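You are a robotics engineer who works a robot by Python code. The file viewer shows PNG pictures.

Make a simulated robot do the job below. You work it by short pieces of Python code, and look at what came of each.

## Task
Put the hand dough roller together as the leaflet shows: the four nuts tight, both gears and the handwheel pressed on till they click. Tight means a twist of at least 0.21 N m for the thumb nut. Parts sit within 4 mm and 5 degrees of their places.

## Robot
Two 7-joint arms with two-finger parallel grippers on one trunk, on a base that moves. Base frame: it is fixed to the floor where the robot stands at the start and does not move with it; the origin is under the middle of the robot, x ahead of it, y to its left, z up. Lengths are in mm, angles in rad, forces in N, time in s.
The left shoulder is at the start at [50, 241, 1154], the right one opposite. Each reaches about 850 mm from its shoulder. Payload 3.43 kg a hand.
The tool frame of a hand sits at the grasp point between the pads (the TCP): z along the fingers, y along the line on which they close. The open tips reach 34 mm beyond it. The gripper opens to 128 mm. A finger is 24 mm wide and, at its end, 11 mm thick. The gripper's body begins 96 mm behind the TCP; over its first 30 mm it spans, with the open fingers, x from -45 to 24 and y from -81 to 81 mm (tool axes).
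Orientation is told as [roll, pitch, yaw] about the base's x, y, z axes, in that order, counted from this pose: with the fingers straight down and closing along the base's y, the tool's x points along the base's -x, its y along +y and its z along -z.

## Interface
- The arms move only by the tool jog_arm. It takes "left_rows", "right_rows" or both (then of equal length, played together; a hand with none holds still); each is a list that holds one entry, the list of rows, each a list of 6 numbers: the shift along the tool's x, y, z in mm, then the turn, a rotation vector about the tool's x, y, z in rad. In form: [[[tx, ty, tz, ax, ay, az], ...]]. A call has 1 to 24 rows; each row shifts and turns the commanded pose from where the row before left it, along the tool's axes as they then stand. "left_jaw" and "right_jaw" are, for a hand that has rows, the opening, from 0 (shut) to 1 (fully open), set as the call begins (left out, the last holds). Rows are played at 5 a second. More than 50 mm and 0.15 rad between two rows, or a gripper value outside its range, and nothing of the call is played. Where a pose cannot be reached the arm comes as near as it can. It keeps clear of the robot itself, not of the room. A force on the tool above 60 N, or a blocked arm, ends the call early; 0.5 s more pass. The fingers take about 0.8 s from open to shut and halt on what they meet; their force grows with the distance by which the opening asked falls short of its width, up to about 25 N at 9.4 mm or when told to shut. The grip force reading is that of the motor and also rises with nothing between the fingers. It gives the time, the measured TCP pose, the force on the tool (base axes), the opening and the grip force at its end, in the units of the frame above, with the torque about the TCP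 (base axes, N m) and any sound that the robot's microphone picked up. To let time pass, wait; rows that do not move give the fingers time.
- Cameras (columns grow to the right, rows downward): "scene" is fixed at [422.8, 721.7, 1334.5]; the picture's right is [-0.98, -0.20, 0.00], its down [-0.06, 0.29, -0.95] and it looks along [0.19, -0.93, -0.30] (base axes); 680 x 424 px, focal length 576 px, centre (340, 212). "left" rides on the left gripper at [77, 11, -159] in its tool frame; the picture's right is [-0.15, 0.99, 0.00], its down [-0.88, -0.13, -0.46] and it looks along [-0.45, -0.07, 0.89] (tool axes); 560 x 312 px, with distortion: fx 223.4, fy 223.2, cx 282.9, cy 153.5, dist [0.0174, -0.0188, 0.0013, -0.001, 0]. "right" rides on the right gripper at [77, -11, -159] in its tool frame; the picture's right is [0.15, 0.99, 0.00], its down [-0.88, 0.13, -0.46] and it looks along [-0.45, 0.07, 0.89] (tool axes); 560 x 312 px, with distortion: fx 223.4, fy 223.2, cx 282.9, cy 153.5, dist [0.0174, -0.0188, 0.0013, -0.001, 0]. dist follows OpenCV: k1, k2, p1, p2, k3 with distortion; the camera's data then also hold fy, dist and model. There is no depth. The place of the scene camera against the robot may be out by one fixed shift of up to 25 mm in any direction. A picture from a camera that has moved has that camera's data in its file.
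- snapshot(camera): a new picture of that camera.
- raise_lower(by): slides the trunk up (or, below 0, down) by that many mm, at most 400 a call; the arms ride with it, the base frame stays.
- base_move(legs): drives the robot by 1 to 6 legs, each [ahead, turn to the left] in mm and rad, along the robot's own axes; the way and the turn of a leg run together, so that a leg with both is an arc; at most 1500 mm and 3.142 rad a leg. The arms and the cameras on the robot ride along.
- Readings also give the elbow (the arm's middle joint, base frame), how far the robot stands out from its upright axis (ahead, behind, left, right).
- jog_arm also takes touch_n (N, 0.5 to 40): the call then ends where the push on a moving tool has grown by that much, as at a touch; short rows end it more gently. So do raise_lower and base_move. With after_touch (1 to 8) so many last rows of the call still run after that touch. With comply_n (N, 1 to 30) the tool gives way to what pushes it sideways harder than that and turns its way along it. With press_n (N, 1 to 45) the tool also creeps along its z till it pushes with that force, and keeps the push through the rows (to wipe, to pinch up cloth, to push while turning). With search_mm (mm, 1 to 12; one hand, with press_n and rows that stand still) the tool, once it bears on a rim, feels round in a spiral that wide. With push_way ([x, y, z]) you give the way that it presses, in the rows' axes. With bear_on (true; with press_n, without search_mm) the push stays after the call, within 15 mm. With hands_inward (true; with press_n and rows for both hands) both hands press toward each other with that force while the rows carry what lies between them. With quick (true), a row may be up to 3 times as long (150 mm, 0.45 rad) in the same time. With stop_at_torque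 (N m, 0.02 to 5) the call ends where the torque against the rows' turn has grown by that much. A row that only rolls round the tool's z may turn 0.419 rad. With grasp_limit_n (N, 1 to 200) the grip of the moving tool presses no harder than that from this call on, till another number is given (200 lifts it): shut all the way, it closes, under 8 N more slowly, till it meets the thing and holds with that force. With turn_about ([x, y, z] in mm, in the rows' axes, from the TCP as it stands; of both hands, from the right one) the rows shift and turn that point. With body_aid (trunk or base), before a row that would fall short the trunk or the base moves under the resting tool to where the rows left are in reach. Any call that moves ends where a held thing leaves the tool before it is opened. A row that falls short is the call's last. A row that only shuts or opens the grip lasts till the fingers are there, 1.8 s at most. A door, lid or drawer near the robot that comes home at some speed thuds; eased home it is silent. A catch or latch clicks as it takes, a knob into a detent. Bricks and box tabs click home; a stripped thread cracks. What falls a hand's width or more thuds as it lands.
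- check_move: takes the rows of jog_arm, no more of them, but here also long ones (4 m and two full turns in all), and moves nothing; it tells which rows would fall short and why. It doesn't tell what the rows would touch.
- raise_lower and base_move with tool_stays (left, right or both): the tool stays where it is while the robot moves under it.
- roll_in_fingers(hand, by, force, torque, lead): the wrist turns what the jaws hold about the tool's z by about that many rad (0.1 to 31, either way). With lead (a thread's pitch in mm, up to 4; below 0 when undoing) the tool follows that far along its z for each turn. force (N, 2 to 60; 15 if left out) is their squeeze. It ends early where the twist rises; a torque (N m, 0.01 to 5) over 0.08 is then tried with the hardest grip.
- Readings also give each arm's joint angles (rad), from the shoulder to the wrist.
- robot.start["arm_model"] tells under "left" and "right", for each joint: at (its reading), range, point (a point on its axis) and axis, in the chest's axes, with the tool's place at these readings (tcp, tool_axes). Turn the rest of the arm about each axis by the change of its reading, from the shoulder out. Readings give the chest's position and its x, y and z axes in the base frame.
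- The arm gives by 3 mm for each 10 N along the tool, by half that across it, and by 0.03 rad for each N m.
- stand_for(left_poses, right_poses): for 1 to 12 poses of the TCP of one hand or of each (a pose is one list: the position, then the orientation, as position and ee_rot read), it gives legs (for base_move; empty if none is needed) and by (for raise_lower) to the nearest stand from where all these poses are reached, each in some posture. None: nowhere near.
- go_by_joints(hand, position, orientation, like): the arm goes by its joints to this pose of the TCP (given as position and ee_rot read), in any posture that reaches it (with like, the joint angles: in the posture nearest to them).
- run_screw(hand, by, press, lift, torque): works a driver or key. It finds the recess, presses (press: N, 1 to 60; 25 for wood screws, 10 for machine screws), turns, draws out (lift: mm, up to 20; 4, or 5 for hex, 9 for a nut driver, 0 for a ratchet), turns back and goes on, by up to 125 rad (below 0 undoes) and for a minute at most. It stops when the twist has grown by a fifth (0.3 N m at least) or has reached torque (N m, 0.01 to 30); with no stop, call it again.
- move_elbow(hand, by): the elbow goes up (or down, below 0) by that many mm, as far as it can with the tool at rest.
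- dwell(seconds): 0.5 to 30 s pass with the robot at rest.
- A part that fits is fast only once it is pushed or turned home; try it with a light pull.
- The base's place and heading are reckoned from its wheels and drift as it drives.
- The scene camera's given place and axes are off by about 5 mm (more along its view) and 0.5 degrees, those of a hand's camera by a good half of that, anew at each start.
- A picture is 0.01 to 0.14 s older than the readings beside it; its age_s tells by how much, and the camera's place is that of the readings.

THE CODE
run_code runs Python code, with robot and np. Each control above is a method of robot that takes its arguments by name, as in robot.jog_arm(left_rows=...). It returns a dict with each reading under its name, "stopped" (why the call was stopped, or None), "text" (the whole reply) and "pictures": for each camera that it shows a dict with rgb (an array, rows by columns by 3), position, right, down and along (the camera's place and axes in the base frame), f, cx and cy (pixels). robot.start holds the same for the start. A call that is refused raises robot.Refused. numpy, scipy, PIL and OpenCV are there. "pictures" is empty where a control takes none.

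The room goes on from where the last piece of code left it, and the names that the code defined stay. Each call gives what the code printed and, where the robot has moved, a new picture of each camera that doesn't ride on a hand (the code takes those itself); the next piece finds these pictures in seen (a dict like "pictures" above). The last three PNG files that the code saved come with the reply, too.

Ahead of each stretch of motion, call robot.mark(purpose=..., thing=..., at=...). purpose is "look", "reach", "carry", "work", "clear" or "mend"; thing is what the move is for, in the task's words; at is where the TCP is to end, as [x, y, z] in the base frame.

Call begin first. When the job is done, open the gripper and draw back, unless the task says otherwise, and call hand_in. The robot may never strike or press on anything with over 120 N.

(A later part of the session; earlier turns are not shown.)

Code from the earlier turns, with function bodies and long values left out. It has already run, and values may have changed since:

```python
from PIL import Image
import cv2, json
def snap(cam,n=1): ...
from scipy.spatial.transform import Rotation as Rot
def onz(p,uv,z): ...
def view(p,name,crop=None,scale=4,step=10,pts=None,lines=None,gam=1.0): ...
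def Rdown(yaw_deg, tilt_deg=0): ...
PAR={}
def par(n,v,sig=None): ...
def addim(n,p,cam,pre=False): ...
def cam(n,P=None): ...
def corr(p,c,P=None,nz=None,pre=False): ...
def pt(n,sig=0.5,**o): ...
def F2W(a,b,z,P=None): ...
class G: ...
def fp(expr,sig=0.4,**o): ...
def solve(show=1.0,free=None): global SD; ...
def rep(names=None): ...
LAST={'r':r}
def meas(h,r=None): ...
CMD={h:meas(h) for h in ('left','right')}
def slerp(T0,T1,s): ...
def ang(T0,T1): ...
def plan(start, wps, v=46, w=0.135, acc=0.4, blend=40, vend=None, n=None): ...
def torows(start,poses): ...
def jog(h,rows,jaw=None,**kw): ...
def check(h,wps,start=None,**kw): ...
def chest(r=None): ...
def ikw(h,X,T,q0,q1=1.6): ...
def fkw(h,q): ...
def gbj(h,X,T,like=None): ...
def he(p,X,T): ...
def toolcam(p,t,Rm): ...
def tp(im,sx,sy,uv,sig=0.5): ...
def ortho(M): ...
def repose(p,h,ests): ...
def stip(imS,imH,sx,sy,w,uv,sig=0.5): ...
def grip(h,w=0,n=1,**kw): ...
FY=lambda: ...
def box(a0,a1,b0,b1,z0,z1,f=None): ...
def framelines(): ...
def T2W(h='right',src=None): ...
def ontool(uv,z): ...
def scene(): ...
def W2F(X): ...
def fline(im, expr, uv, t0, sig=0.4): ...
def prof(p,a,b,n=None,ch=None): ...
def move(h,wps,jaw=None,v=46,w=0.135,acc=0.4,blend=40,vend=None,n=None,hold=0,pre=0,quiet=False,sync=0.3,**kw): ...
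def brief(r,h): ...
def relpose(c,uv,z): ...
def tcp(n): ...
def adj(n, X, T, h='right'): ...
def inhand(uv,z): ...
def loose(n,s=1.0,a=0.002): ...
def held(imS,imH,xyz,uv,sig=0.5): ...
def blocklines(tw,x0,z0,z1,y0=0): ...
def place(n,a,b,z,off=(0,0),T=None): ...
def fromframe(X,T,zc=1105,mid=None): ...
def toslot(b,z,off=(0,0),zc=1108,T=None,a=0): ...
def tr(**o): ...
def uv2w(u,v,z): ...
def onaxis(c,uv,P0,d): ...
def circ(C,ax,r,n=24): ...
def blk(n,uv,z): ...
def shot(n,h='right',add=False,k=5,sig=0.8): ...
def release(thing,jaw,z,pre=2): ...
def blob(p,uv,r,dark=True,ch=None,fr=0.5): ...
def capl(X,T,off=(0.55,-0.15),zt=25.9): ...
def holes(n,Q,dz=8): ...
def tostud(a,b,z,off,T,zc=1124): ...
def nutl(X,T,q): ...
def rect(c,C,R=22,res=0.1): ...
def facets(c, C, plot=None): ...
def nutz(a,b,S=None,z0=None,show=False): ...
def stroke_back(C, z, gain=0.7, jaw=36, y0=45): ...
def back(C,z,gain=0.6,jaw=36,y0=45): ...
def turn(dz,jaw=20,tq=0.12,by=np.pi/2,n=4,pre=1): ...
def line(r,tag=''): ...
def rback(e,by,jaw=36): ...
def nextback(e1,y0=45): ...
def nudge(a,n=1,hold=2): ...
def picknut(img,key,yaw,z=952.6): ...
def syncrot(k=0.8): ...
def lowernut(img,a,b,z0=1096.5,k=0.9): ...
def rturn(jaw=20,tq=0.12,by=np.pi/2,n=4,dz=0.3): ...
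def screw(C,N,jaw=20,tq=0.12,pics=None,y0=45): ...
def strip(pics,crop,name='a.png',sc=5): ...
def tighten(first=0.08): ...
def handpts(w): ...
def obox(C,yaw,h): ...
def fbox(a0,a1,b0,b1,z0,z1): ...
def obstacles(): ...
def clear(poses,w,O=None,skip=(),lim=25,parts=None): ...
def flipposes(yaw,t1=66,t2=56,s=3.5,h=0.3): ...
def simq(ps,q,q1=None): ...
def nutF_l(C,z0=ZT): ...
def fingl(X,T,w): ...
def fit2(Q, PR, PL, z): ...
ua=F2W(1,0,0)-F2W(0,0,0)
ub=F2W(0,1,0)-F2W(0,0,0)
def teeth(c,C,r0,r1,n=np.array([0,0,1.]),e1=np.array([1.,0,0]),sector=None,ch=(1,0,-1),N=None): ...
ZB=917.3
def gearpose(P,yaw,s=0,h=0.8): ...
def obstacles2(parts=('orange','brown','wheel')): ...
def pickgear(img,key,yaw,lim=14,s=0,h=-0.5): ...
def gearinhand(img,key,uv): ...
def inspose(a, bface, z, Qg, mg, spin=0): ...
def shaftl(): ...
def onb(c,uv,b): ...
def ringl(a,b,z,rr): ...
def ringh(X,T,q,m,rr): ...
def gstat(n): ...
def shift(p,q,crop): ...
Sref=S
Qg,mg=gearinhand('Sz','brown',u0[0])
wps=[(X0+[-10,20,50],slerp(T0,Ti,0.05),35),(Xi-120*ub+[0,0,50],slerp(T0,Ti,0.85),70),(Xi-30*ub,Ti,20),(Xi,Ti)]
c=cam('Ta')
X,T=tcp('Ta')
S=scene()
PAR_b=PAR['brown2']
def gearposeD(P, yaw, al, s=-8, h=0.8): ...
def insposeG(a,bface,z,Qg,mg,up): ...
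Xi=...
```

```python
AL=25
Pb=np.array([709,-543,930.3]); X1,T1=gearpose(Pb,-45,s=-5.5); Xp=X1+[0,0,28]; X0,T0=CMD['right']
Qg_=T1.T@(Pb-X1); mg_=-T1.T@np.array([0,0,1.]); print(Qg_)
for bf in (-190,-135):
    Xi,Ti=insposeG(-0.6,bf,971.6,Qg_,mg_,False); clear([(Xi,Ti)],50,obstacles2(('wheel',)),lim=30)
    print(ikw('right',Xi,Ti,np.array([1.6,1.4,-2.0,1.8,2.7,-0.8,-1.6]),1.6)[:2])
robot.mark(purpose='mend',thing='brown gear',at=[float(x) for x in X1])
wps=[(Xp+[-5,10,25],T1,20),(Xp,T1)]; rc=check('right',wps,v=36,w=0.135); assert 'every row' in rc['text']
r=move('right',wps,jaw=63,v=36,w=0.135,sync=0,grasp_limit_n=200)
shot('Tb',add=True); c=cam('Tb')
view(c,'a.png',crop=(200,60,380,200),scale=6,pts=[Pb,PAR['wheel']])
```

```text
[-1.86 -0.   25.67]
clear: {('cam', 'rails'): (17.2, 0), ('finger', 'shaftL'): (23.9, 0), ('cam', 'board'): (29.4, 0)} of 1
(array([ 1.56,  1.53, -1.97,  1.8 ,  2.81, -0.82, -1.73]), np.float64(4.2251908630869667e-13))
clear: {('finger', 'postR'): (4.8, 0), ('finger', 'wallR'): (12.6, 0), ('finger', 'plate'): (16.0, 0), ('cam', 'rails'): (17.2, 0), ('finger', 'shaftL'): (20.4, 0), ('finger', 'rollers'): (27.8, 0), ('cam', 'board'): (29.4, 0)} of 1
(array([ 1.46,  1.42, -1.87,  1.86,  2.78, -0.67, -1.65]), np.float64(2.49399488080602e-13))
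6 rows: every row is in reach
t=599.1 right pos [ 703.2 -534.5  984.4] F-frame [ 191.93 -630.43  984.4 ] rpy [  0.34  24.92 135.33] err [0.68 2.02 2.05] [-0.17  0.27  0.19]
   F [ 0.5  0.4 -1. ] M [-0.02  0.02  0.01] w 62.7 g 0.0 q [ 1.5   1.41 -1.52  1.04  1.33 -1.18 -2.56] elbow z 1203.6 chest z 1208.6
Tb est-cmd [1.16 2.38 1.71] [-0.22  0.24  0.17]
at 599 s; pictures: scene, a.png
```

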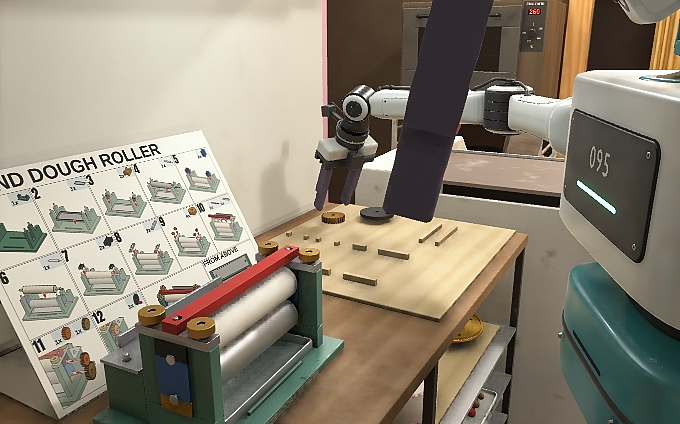

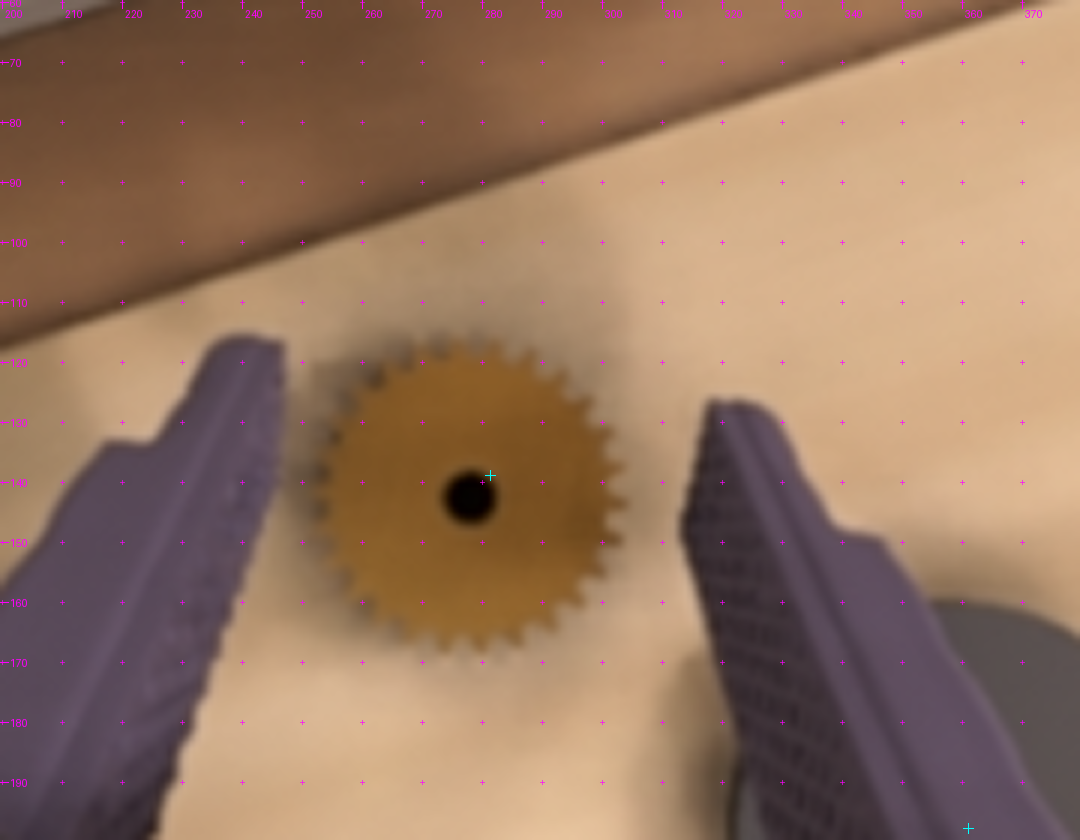

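```python
Pb=np.ravel(onz(c,[blob(c,(277.9,142.4),8)[0]],930.3)); print(Pb); par('brown3',Pb,[0.3,0.3,0.3])
print(teeth(c,Pb,24.5,26.5))
pickgear('Tb','brown3',-45,lim=200,s=-5.0,h=-0.2)
shot('Tc'); c=cam('Tc'); u0=blob(c,(280,139),9); print(u0); Qg,mg=gearinhand('Tc','brown3',u0[0])
X0,T0=CMD['right']; robot.mark(purpose='carry',thing='brown gear',at=[float(X0[0]),float(X0[1]),float(X0[2]+22)])
r=move('right',[(X0+[0,0,22],T0)],v=22,acc=0.7,vend=0.7,sync=0,hold=3); p1=snap('right',4); print(blob(p1,u0[0],9))
Image.fromarray(np.hstack([cv2.resize(p['rgb'][100:180,240:320],None,fx=8,fy=8,interpolation=cv2.INTER_CUBIC) for p in (c,p1)])).save('a.png')
```

```text
[ 708.06 -537.91  930.3 ]
[(np.float64(3.69), 26), (np.float64(0.5), 27), (np.float64(0.42), 25)]
(26, np.float64(8.32048287012088))
corr [ -1.68   2.48 -30.62]
t=601.4 right pos [ 700.7 -532.8  953.8] F-frame [ 189.08 -629.43  953.8 ] rpy [  0.23  25.1  135.28] err [-1.24 -1.02  0.45] [-0.41  0.29  0.33]
   F [-1.  -0.7  2.1] M [ 0.07 -0.04  0.01] w 62.6 g 0.1 q [ 1.43  1.41 -1.54  1.06  1.35 -1.1  -2.52] elbow z 1199.0 chest z 1208.6
t=602.5 right pos [ 700.6 -532.3  953.7] F-frame [ 188.86 -628.97  953.7 ] rpy [ -0.06  25.15 134.59] err [-1.34 -0.52  0.35] [-0.27  0.07 -0.24]
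   F [ 2.4 -0.3  3.4] M [0.   0.03 0.03] w 49.9 g 24.9 q [ 1.42  1.42 -1.54  1.06  1.35 -1.09 -2.51] elbow z 1201.8 chest z 1208.6
Tc est-cmd [-1.89 -0.04  0.76] [-0.24  0.05 -0.15]
(array([280.87, 138.5 ]), np.float64(9.997464891746821))
in hand [-1.53  0.09 25.41] model [-1.27 -1.1  25.54] axis [-0.42  0.    0.91] 25.134219673486026
t=603.5 right pos [ 700.5 -532.1  975.2] F-frame [ 188.71 -628.8   975.2 ] rpy [ -0.06  25.1  134.59] err [-1.44 -0.32 -0.15] [-0.23  0.11 -0.24]
   F [ 0.3 -0.6 -2. ] M [-0.02  0.    0.  ] w 49.7 g 24.9 q [ 1.46  1.43 -1.51  1.07  1.33 -1.16 -2.52] elbow z 1201.1 chest z 1208.6
(array([280.78, 138.74]), np.float64(10.225693013746072))
at 604 s; pictures: scene, a.png
```

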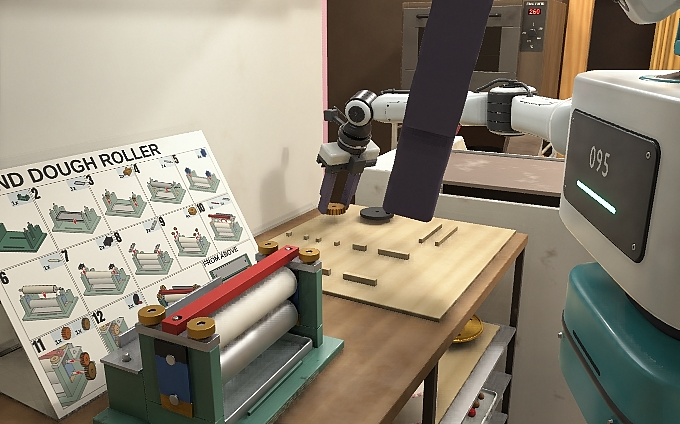

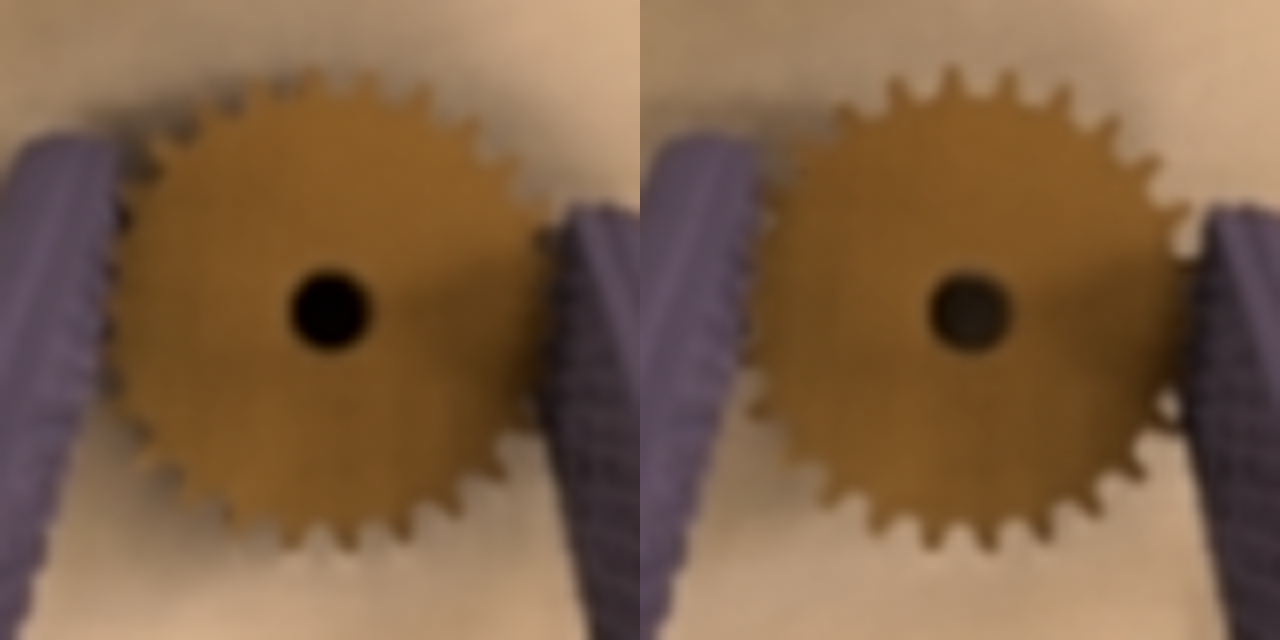

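```python
Xi,Ti=insposeG(-0.6,-165-10-13.2,971.6,Qg,mg,False); syncrot(0.6); X0,T0=CMD['right']
robot.mark(purpose='carry',thing='brown gear',at=[float(x) for x in Xi+20*ub])
Tm=slerp(T0,Ti,0.35); Xm=F2W(75,-430,1004)
wps=[(X0+[-6,18,22],slerp(T0,Ti,0.03),20),(Xm,Tm)]
ps=plan(CMD['right'],wps,v=28,w=0.09,acc=0.25); clear(ps,50,obstacles2(('wheel',)),lim=30)
r=move('right',wps,v=28,w=0.09,acc=0.25,sync=0); p2=snap('right',4); print(blob(p2,u0[0],9))
Image.fromarray(np.hstack([cv2.resize(p['rgb'][100:180,240:320],None,fx=8,fy=8,interpolation=cv2.INTER_CUBIC) for p in (p1,p2)])).save('a.png')
wps=[(Xi-95*ub+[0,0,14],slerp(T0,Ti,0.9),50),(Xi-30*ub+[0,0,2],Ti,20),(Xi,Ti)]
ps=plan(CMD['right'],wps,v=28,w=0.09,acc=0.25); clear(ps,50,obstacles2(('wheel',)),lim=30); check('right',wps,v=28,w=0.09,acc=0.25)
print([round(float((X+T@(Qg+6.5*mg))[2]-27*np.hypot(*(T@mg)[:2])-6.5*abs((T@mg)[2]))) for X,T in ps])
```

```text
clear: {('finger', 'rails'): (13.2, 0), ('finger', 'wheel'): (24.8, 0), ('finger', 'board'): (25.4, 0)} of 13
t=606.5 right pos [ 641.1 -312.5 1004.8] F-frame [  75.4  -431.54 1004.8 ] rpy [-11.57  -5.67 116.02] err [-0.01 -1.59  0.8 ] [ 0.14 -0.03  0.03]
   F [-0.2 -1.1 -1.5] M [-0.05  0.02  0.  ] w 48.9 g 24.9 q [ 1.45  1.54 -1.36  1.58  1.72 -1.49 -1.85] elbow z 1210.0 chest z 1208.6
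(array([283.17, 144.03]), np.float64(14.00636861319334))
clear: {('cam', 'rails'): (17.9, 18), ('finger', 'shaftL'): (22.9, 18), ('finger', 'rails'): (27.8, 6)} of 19
19 rows: every row is in reach
[954, 953, 952, 951, 950, 950, 949, 949, 950, 950, 951, 952, 953, 952, 949, 947, 946, 945, 945]
at 607 s; pictures: scene, a.png
```

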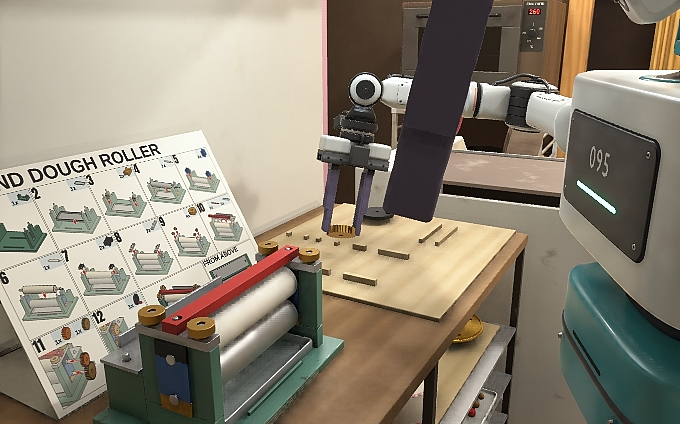

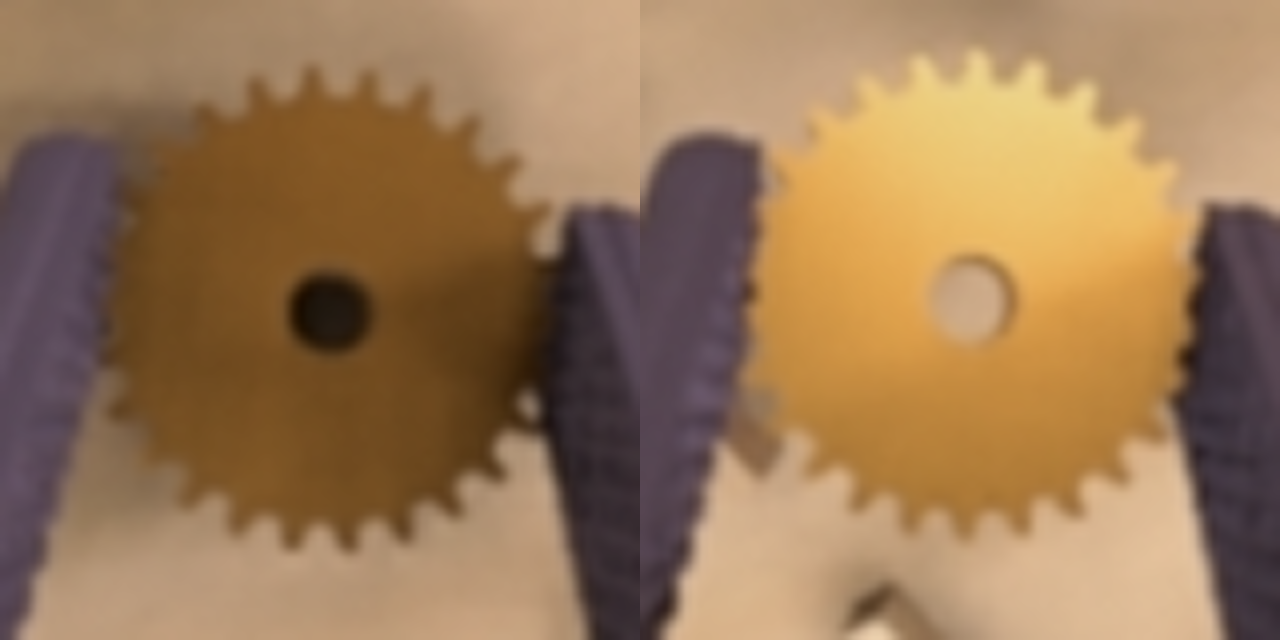

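```python
def onplane(ct,uv,p,m):
    o=ct['position']; d=np.ravel(onz(ct,[uv],30.0))-o; return o+d*((p-o)@m)/(d@m)
Qg=onplane(cam('TR'),(281.35,137.0),Qg,mg); print(Qg)
Xi,Ti=insposeG(-0.6,-165-10-13.2,971.6,Qg,mg,False)
wps=[(Xi-95*ub+[0,0,14],slerp(T0,Ti,0.9),50),(Xi-30*ub+[0,0,2],Ti,20),(Xi,Ti)]
r=move('right',wps,v=28,w=0.09,acc=0.25,sync=0)
shot('Td',add=True); c=cam('Td'); X,T=tcp('Td'); print('face',W2F(X+T@Qg),'axis',W2F(F2W(0,0,0)+T@mg))
view(c,'a.png',crop=(210,80,350,210),scale=8,lines=framelines()+[ringl(0.7,-143.6,1017.5,4)],pts=[X+T@Qg],gam=0.7)
view(c,'b.png',crop=(268,125,293,151),scale=36,step=5,gam=0.6,lines=[ringl(-0.6,-164.8,971.7,3.3),ringh(X,T,Qg,mg,4.75),ringh(X,T,Qg+13.5*mg,mg,4.75)])
```

```text
[-0.27  0.35 26.  ]
t=610.7 right pos [624.1 -81.4 980.6] F-frame [   0.16 -212.37  980.6 ] rpy [  0.63 -64.57  74.89] err [ 0.3  -0.61 -1.8 ] [-0.22  0.33  0.31]
   F [-0.5 -0.7 -2.7] M [-0.05  0.01  0.01] w 48.9 g 24.8 q [ 1.17  1.53 -1.57  1.81  2.76 -0.82 -1.68] elbow z 1192.6 chest z 1208.6
Td est-cmd [-0.43 -0.88 -1.33] [-0.2   0.34  0.3 ]
face [  -0.92 -189.02  970.44] axis [-0.  1. -0.]
at 611 s; pictures: scene, a.png, b.png
```

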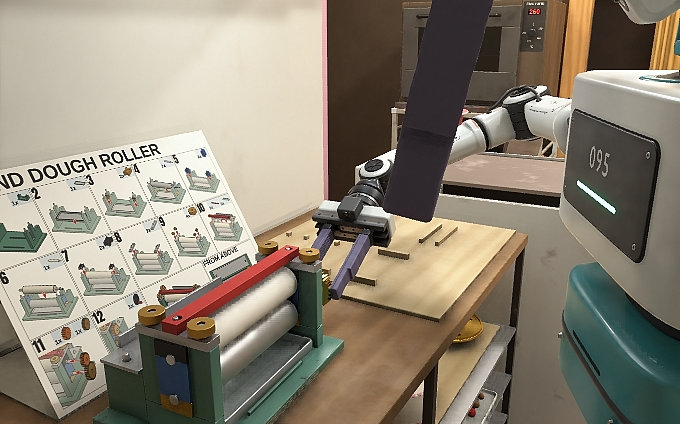

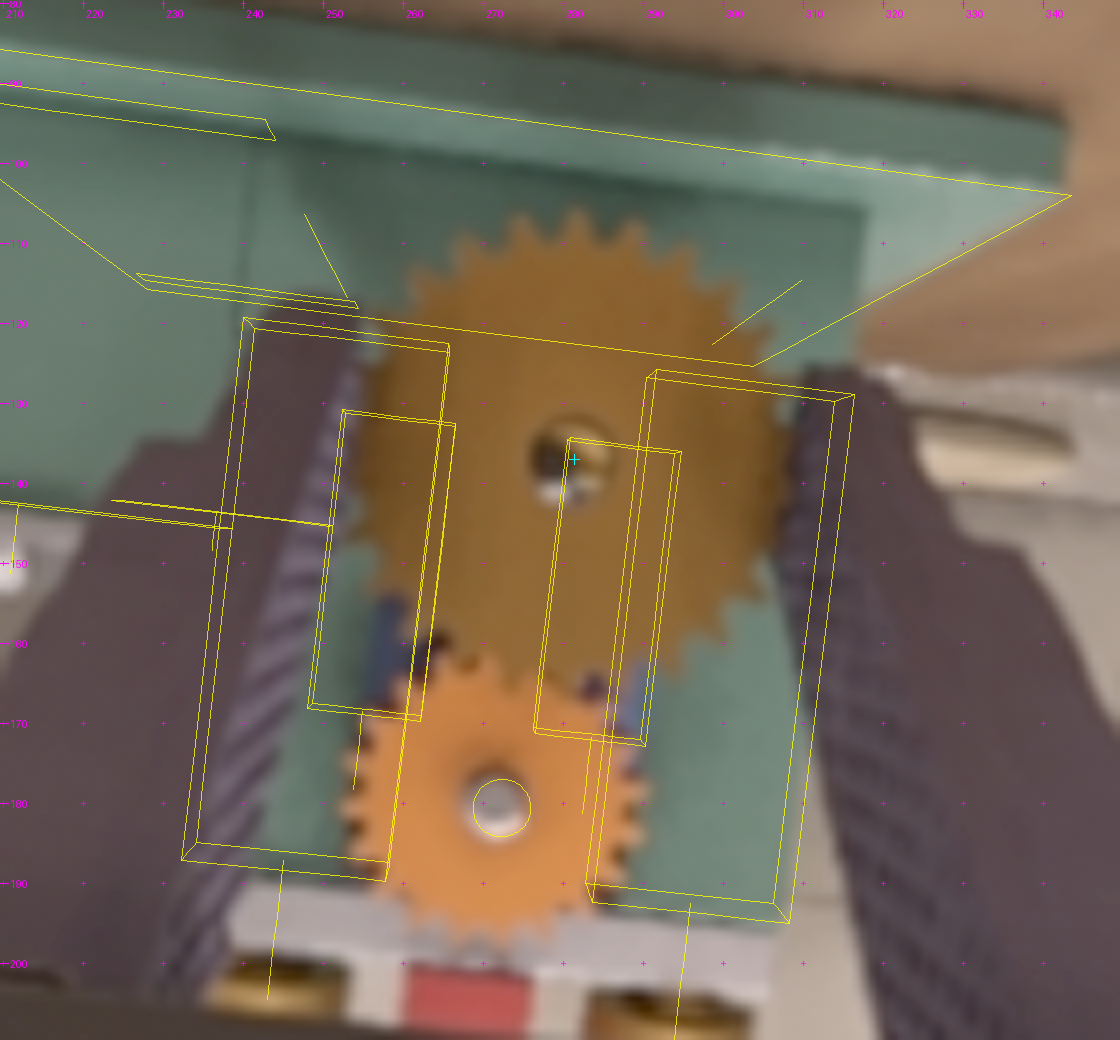

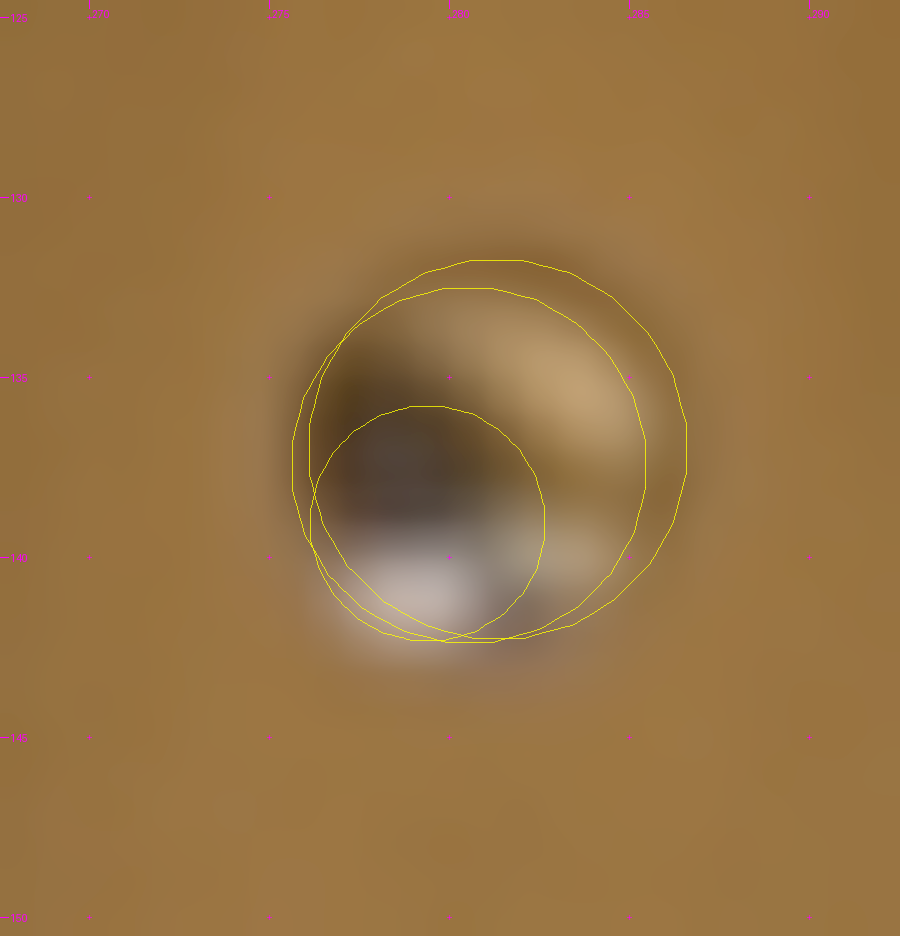

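```python
syncrot(0.6); X0,T0=CMD['right']; Xa=X0+1.05*ua+[0,0,1.05]
robot.mark(purpose='work',thing='brown gear',at=[float(x) for x in Xa+53*ub])
r=move('right',[(Xa+5*ub,T0,1),(Xa+55*ub,T0)],v=3.3,sync=0,touch_n=6)
X,T=gstat('Te'); c=cam('Te'); S2=scene()
print('frame L',shift(Sref,S2,(195,310,225,360)),'lower shaft end',shift(Sref,S2,(166,391,181,407)),'upper',shift(Sref,S2,(163,351,178,367)))
view(c,'a.png',crop=(220,85,340,215),scale=8,pts=[X+T@Qg],gam=0.7)
```

```text
t=614.2 right pos [632.3 -46.7 984.7] F-frame [  -0.74 -176.73  984.7 ] rpy [  0.   -64.46  75.23] err [-1.31  0.34  2.32] [-0.27 -0.1  -0.1 ]
   F [-0.9 -1.9 -3.5] M [-0.15  0.02  0.01] w 48.9 g 25.2 q [ 1.17  1.47 -1.54  1.85  2.71 -0.73 -1.6 ] elbow z 1187.8 chest z 1208.5
   >> stopped in row 15 (right hand): the force on the tool changed by as much as was asked; the commanded pose now lies on the row's line, as far along as the tool got
Te est-cmd [-1.55 -0.29  1.89] [-0.25 -0.09 -0.11]
outer face [  -0.9 -153.7  972.9] F(a,b,z) [-0.4 -2.1 -3.5]
frame L (array([ 0.  , -0.01], dtype=float32), 1.0) lower shaft end (array([-0.88,  0.91], dtype=float32), 0.88) upper (array([0.28, 0.42], dtype=float32), 0.85)
at 614 s; pictures: scene, a.png
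```

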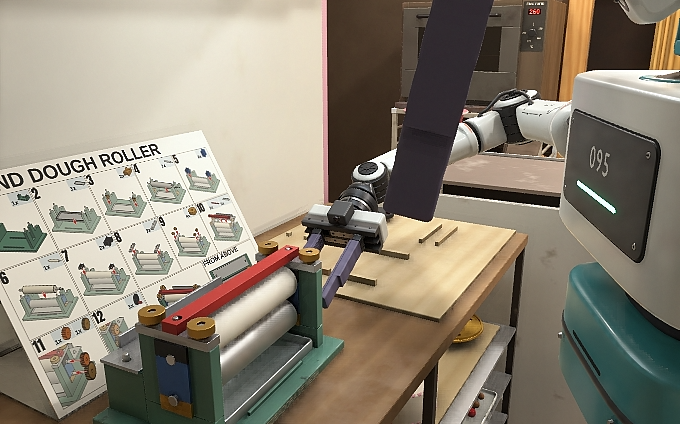

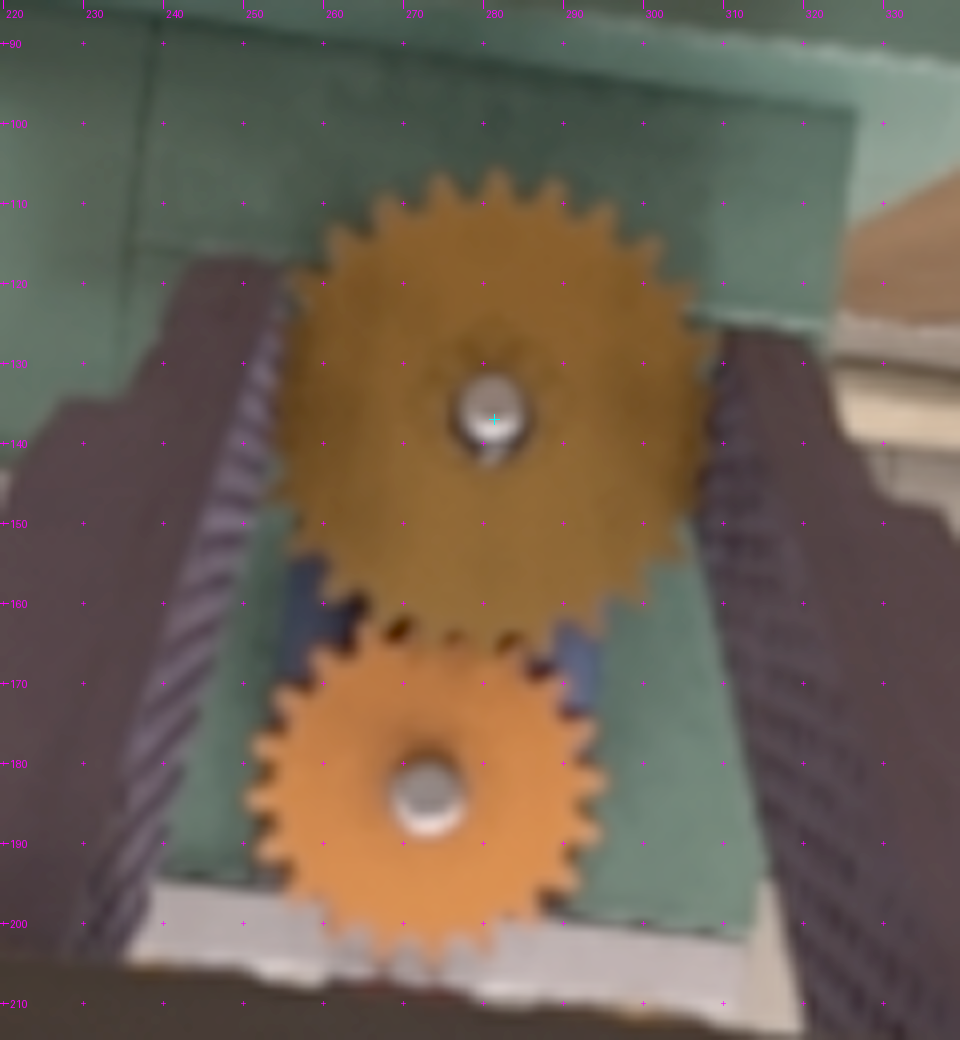

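```python
X0,T0=CMD['right']; print(W2F(X0))
Xa=X0+0.5*ua+[0,0,-1.4]-0.5*ub
r=move('right',[(Xa,T0,0.3),(Xa+21*ub+[0,0,-0.5],T0)],v=2.0,pre=0,sync=0,touch_n=7)
X,T=gstat('Tf'); c=cam('Tf'); S2=scene()
print('frame L',shift(Sref,S2,(195,310,225,360)),'lower shaft end',shift(Sref,S2,(166,391,181,407)),'upper',shift(Sref,S2,(163,351,178,367)))
view(c,'a.png',crop=(220,85,340,215),scale=8,pts=[X+T@Qg],gam=0.7)
```

```text
[  -0.53 -177.26  983.9 ]
t=617.2 right pos [638.3 -30.7 982.6] F-frame [   0.99 -159.73  982.6 ] rpy [  0.06 -64.63  75.29] err [ 0.23 -3.12  0.6 ] [-0.09 -0.12  0.01]
   F [-2.9 -4.2  0.1] M [-0.06  0.04  0.07] w 48.9 g 25.4 q [ 1.17  1.43 -1.54  1.86  2.68 -0.69 -1.56] elbow z 1183.0 chest z 1208.1
   >> heard: snap
Tf est-cmd [-0.44 -2.81 -0.07] [-0.09 -0.16  0.02]
outer face [  -0.1 -135.8  971. ] F(a,b,z) [-1.7 -4.8  0.1]
frame L (array([0.01, 0.02], dtype=float32), 0.998) lower shaft end (array([-0.5 ,  0.98], dtype=float32), 0.843) upper (array([0.25, 0.37], dtype=float32), 0.852)
at 617 s; pictures: scene, a.png
```

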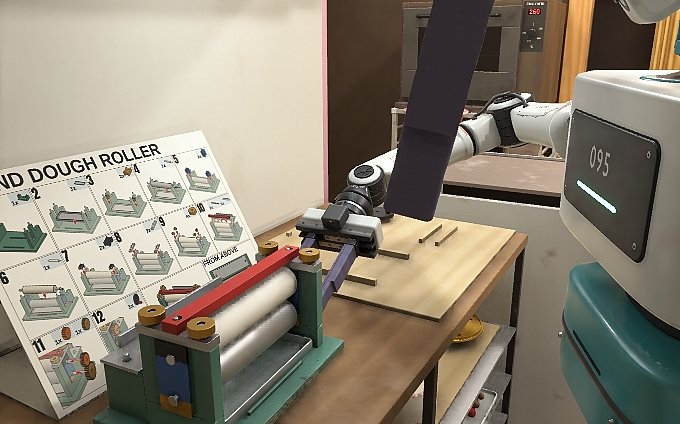

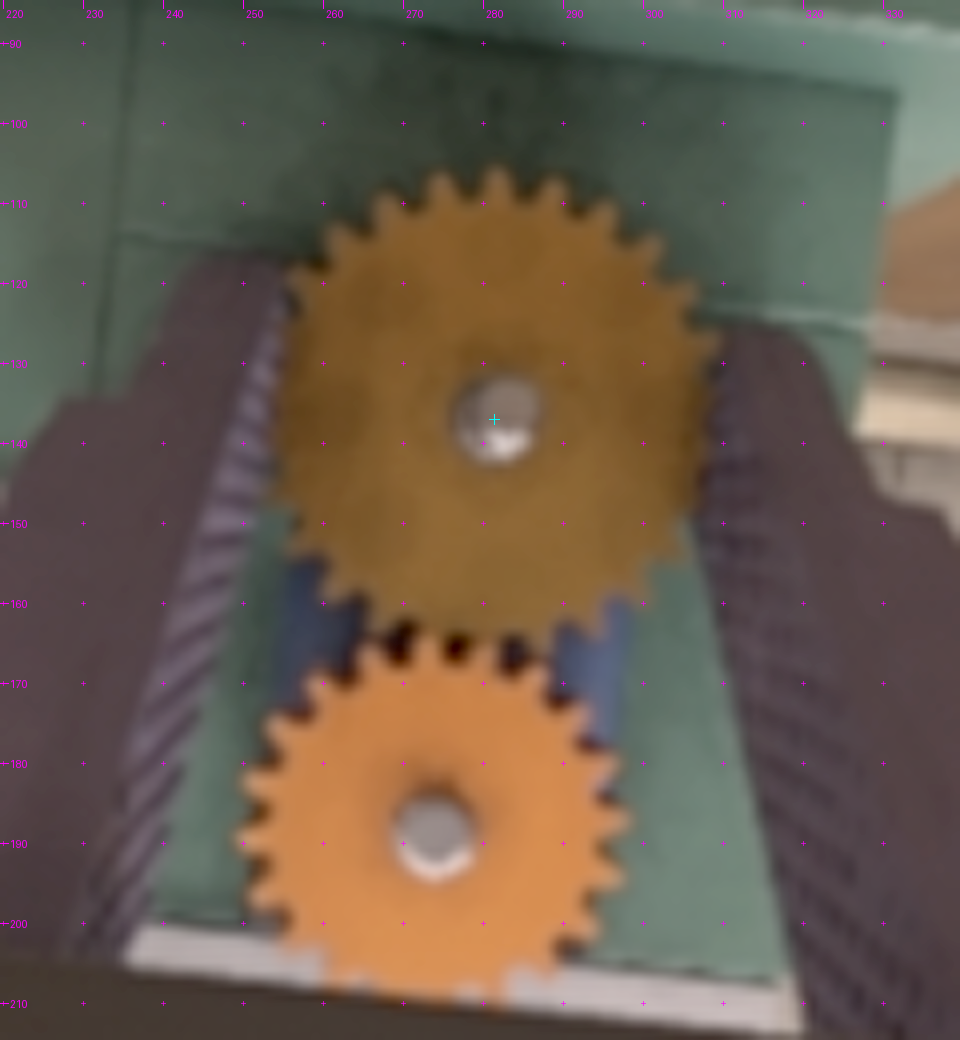

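```python
S1=S2; X0,T0=CMD['right']; print(W2F(X0)); robot.mark(purpose='work',thing='brown gear',at=[float(x) for x in X0-6.2*ub])
r=move('right',[(X0-6.2*ub,T0)],v=2,sync=0)
X,T=gstat('Tg'); S2=scene()
print('lower shaft end vs start',shift(Sref,S2,(166,391,181,407)),'vs pressed',shift(S1,S2,(166,391,181,407)))
Image.fromarray(np.hstack([cv2.resize(p['rgb'][380:418,155:193],None,fx=10,fy=10,interpolation=cv2.INTER_CUBIC) for p in (Sref,S1,S2)])).save('a.png')
view(cam('Tg'),'b.png',crop=(220,85,340,215),scale=7,pts=[X+T@Qg],gam=0.7)
```

```text
[  -0.03 -156.76  982.  ]
t=618.7 right pos [637.8 -30.  982. ] F-frame [   0.33 -159.18  982.  ] rpy [  0.06 -64.63  75.29] err [1.31 3.57 0.  ] [-0.09 -0.12  0.01]
   F [ 0.8  3.5 -0.3] M [-0.13  0.   -0.03] w 48.9 g 24.9 q [ 1.16  1.43 -1.54  1.86  2.68 -0.69 -1.57] elbow z 1185.8 chest z 1209.8
Tg est-cmd [ 1.2   2.4  -0.14] [-0.06 -0.15 -0.03]
outer face [   0.1 -136.9  971. ] F(a,b,z) [-0.1  3.6 -0.3]
lower shaft end vs start (array([-0.27,  0.57], dtype=float32), 0.786) vs pressed (array([ 0.53, -0.15], dtype=float32), 0.779)
at 619 s; pictures: scene, a.png, b.png
```

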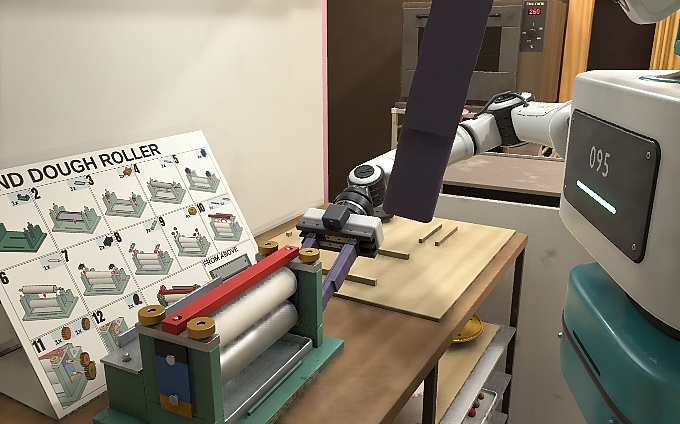

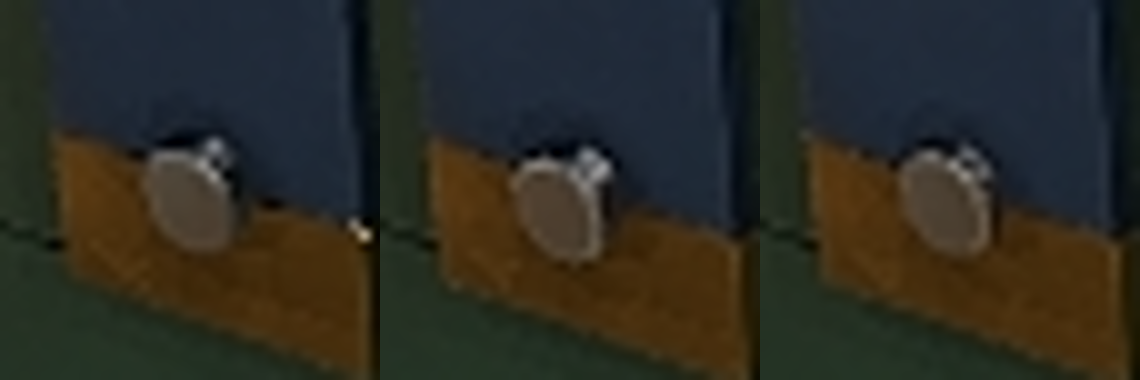

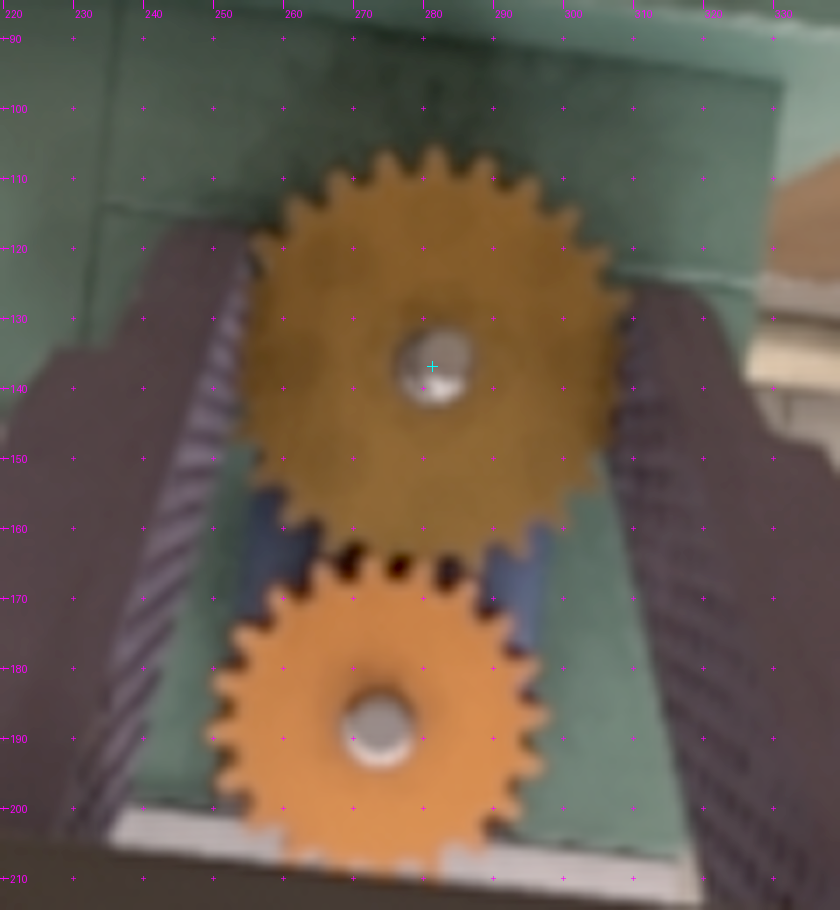

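```python
AL=25; yawW=-108.3
X1,T1=gearpose(PAR['wheel'],yawW,s=-6); Xp=X1+[0,0,32]
X0,T0=CMD['right']
wtest=[(X0-45*ub+[0,0,10],T0,10),(X0-130*ub+[0,0,40],slerp(T0,T1,0.2),50),(Xp+[0,15,45],T1,30),(Xp,T1)]
ps=plan(CMD['right'],wtest,v=46,w=0.135); clear(ps[3:],92,obstacles2(('wheel',)),lim=25); rc=check('right',wtest+[(X1,T1)],v=46,w=0.135)
print(simq(ps,np.array(LAST['r']['right_joint angles']),1.45)[::3].round(2))
assert 'every row' in rc['text']
robot.mark(purpose='clear',thing='brown gear',at=[float(x) for x in X0-45*ub])
r=move('right',[(X0-42*ub+[0,0,8],T0)],jaw=60,pre=1,v=22,vend=0.9,sync=0,quiet=True); pB=snap('right',4)
syncrot(0.6); X0,T0=CMD['right']; robot.mark(purpose='reach',thing='handwheel',at=[float(x) for x in X1])
wps=[(X0-90*ub+[0,0,32],slerp(T0,T1,0.2),50),(Xp+[0,15,45],T1,30),(Xp,T1)]
r=move('right',wps,jaw=93,v=46,w=0.135,sync=0)
shot('Th',add=True); c=cam('Th')
view(c,'a.png',crop=(200,70,380,210),scale=6,pts=[PAR['wheel'],[581,-562.3,962.9]])
view(pB,'b.png',crop=(210,80,350,210),scale=7,step=0,gam=0.7)
```

```text
clear: {('finger', 'handle'): (5.2, 12), ('finger', 'wheel'): (15.4, 12)} of 13
17 rows: every row is in reach
[[ 1.38  1.46 -1.77  1.85  2.75 -0.72 -1.63  0.  ]
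 [ 1.45  1.65 -1.59  1.83  2.38 -1.06 -1.28  0.  ]
 [ 1.45  1.63 -1.38  1.64  2.02 -1.46 -1.16  0.  ]
 [ 1.45  1.53 -1.27  1.41  1.62 -1.73 -1.26  0.  ]
 [ 1.45  1.41 -1.26  1.15  1.17 -1.78 -1.47  0.  ]
 [ 1.45  1.36 -1.44  0.97  1.11 -1.58 -1.53  0.  ]]
t=623.7 right pos [ 611.6 -562.6  985.4] F-frame [ 110.5  -680.92  985.4 ] rpy [ 0.11 24.92 71.68] err [-0.47 -0.45 -0.95] [ 0.11  0.07 -0.07]
   F [-0.1 -0.5  0.1] M [ 0.04  0.01 -0.02] w 92.8 g 0.0 q [ 1.3   1.36 -1.23  0.97  1.05 -1.61 -1.55] elbow z 1194.8 chest z 1210.2
Th est-cmd [-0.89 -0.74 -0.52] [ 0.1   0.06 -0.11]
at 624 s; pictures: scene, a.png, b.png
```

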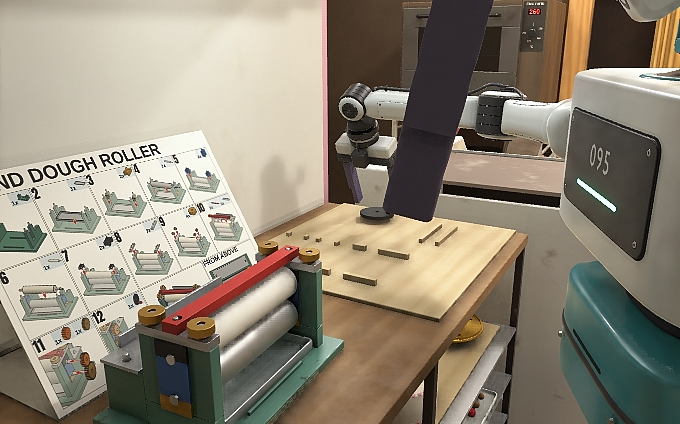

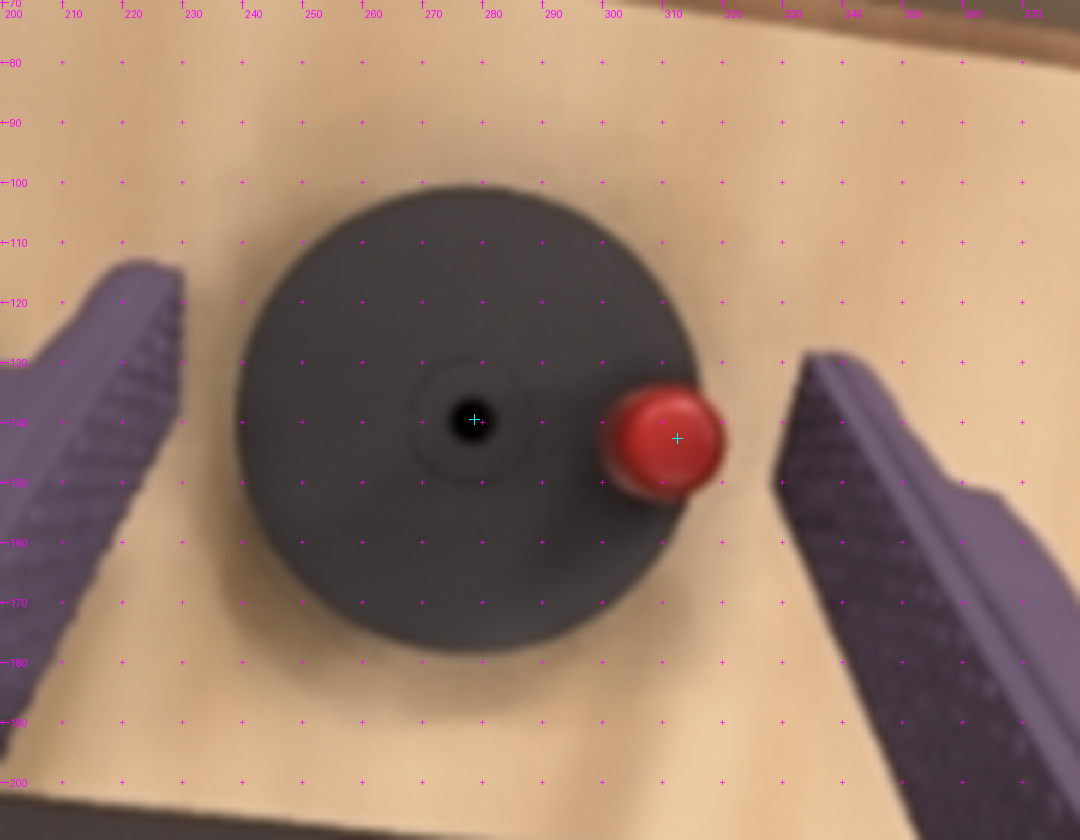

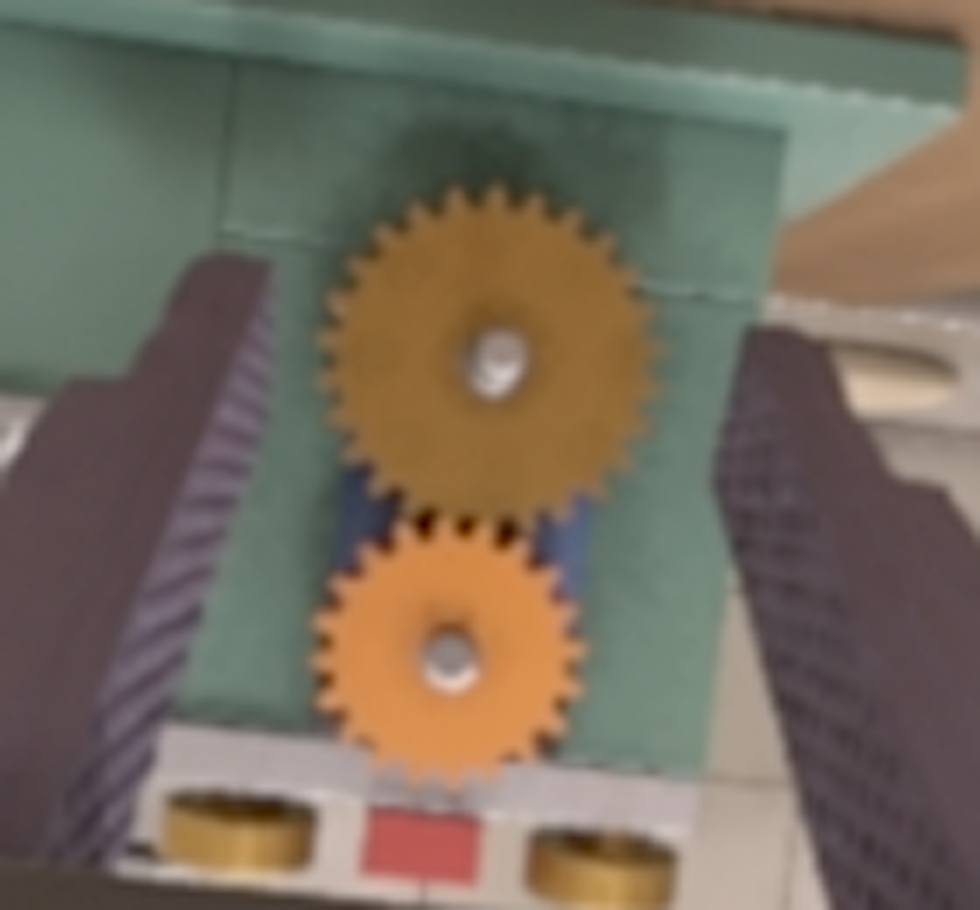

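```python
pt('wheel',0.4,Th=blob(c,(278.3,139.7),7)[0]); solve(1.5); print(PAR['wheel'],PAR['n_Th'])
pickgear('Th','wheel',yawW,lim=200,s=-5.5,h=1.0)
shot('Ti',add=True); c=cam('Ti'); u0=blob(c,(281,139),8); print(u0); Qg,mg=gearinhand('Ti','wheel',u0[0])
X0,T0=CMD['right']; robot.mark(purpose='carry',thing='handwheel',at=[float(X0[0]),float(X0[1]),float(X0[2]+18)])
r=move('right',[(X0+[0,0,18],T0)],v=16,acc=0.6,vend=0.6,sync=0,hold=2); p1=snap('right',4); print(blob(p1,u0[0],8))
def hand_red(p):
    im=p['rgb'].astype(float); m=(im[...,0]-im[...,1]>55)&(im[...,0]>1.9*im[...,1]); m[:115]=0; m[175:]=0; m[:,:295]=0; m[:,345:]=0; v,u=np.nonzero(m); return np.round([u.mean(),v.mean(),m.sum()],2)
print(hand_red(c),hand_red(p1))
Image.fromarray(np.hstack([cv2.resize(p['rgb'][85:195,225:340],None,fx=5,fy=5,interpolation=cv2.INTER_CUBIC) for p in (c,p1)])).save('a.png')
```

```text
rms 0.27206868733040107
[ 609.1  -571.3   934.62] [-0.31 -0.17  0.02 -0.    0.   -0.  ]
corr [  0.93   0.31 -31.4 ]
t=626.0 right pos [ 610.9 -563.3  954.4] F-frame [ 109.97 -681.78  954.4 ] rpy [ 0.06 24.92 71.73] err [-1.39 -0.87 -0.13] [ 0.18  0.08 -0.09]
   F [0.7 0.3 0.8] M [-0.04  0.01  0.01] w 92.8 g 0.0 q [ 1.22  1.35 -1.24  0.95  1.08 -1.53 -1.52] elbow z 1185.2 chest z 1210.2
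t=627.2 right pos [ 611.3 -563.2  954.2] F-frame [ 110.33 -681.58  954.2 ] rpy [ 0.06 24.92 71.73] err [-0.99 -0.77 -0.33] [ 0.18  0.08 -0.09]
   F [ 0.  -0.4 -0.3] M [0.01 0.   0.  ] w 79.3 g 24.7 q [ 1.22  1.35 -1.24  0.95  1.08 -1.53 -1.52] elbow z 1185.2 chest z 1210.2
Ti est-cmd [-1.38 -0.68 -0.25] [ 0.18  0.11 -0.07]
(array([281.05, 139.26]), np.float64(8.811794247538831))
in hand [-0.54  0.12 21.49] model [-0.56 -0.65 21.48] axis [-0.42 -0.    0.91] 24.94565804532932
t=628.3 right pos [ 610.9 -562.9  972.6] F-frame [ 109.87 -681.39  972.6 ] rpy [ 0.11 24.87 71.68] err [-0.28  0.08  0.27] [ 0.25  0.11 -0.17]
   F [ 0.1 -0.3 -0.8] M [ 0.03  0.01 -0.02] w 79.3 g 24.9 q [ 1.25  1.36 -1.23  0.96  1.06 -1.58 -1.53] elbow z 1191.2 chest z 1210.2
(array([281.15, 139.27]), np.float64(9.341129350893906))
[320.73 143.09 422.  ] [320.9 143.  406. ]
at 628 s; pictures: scene, a.png
```

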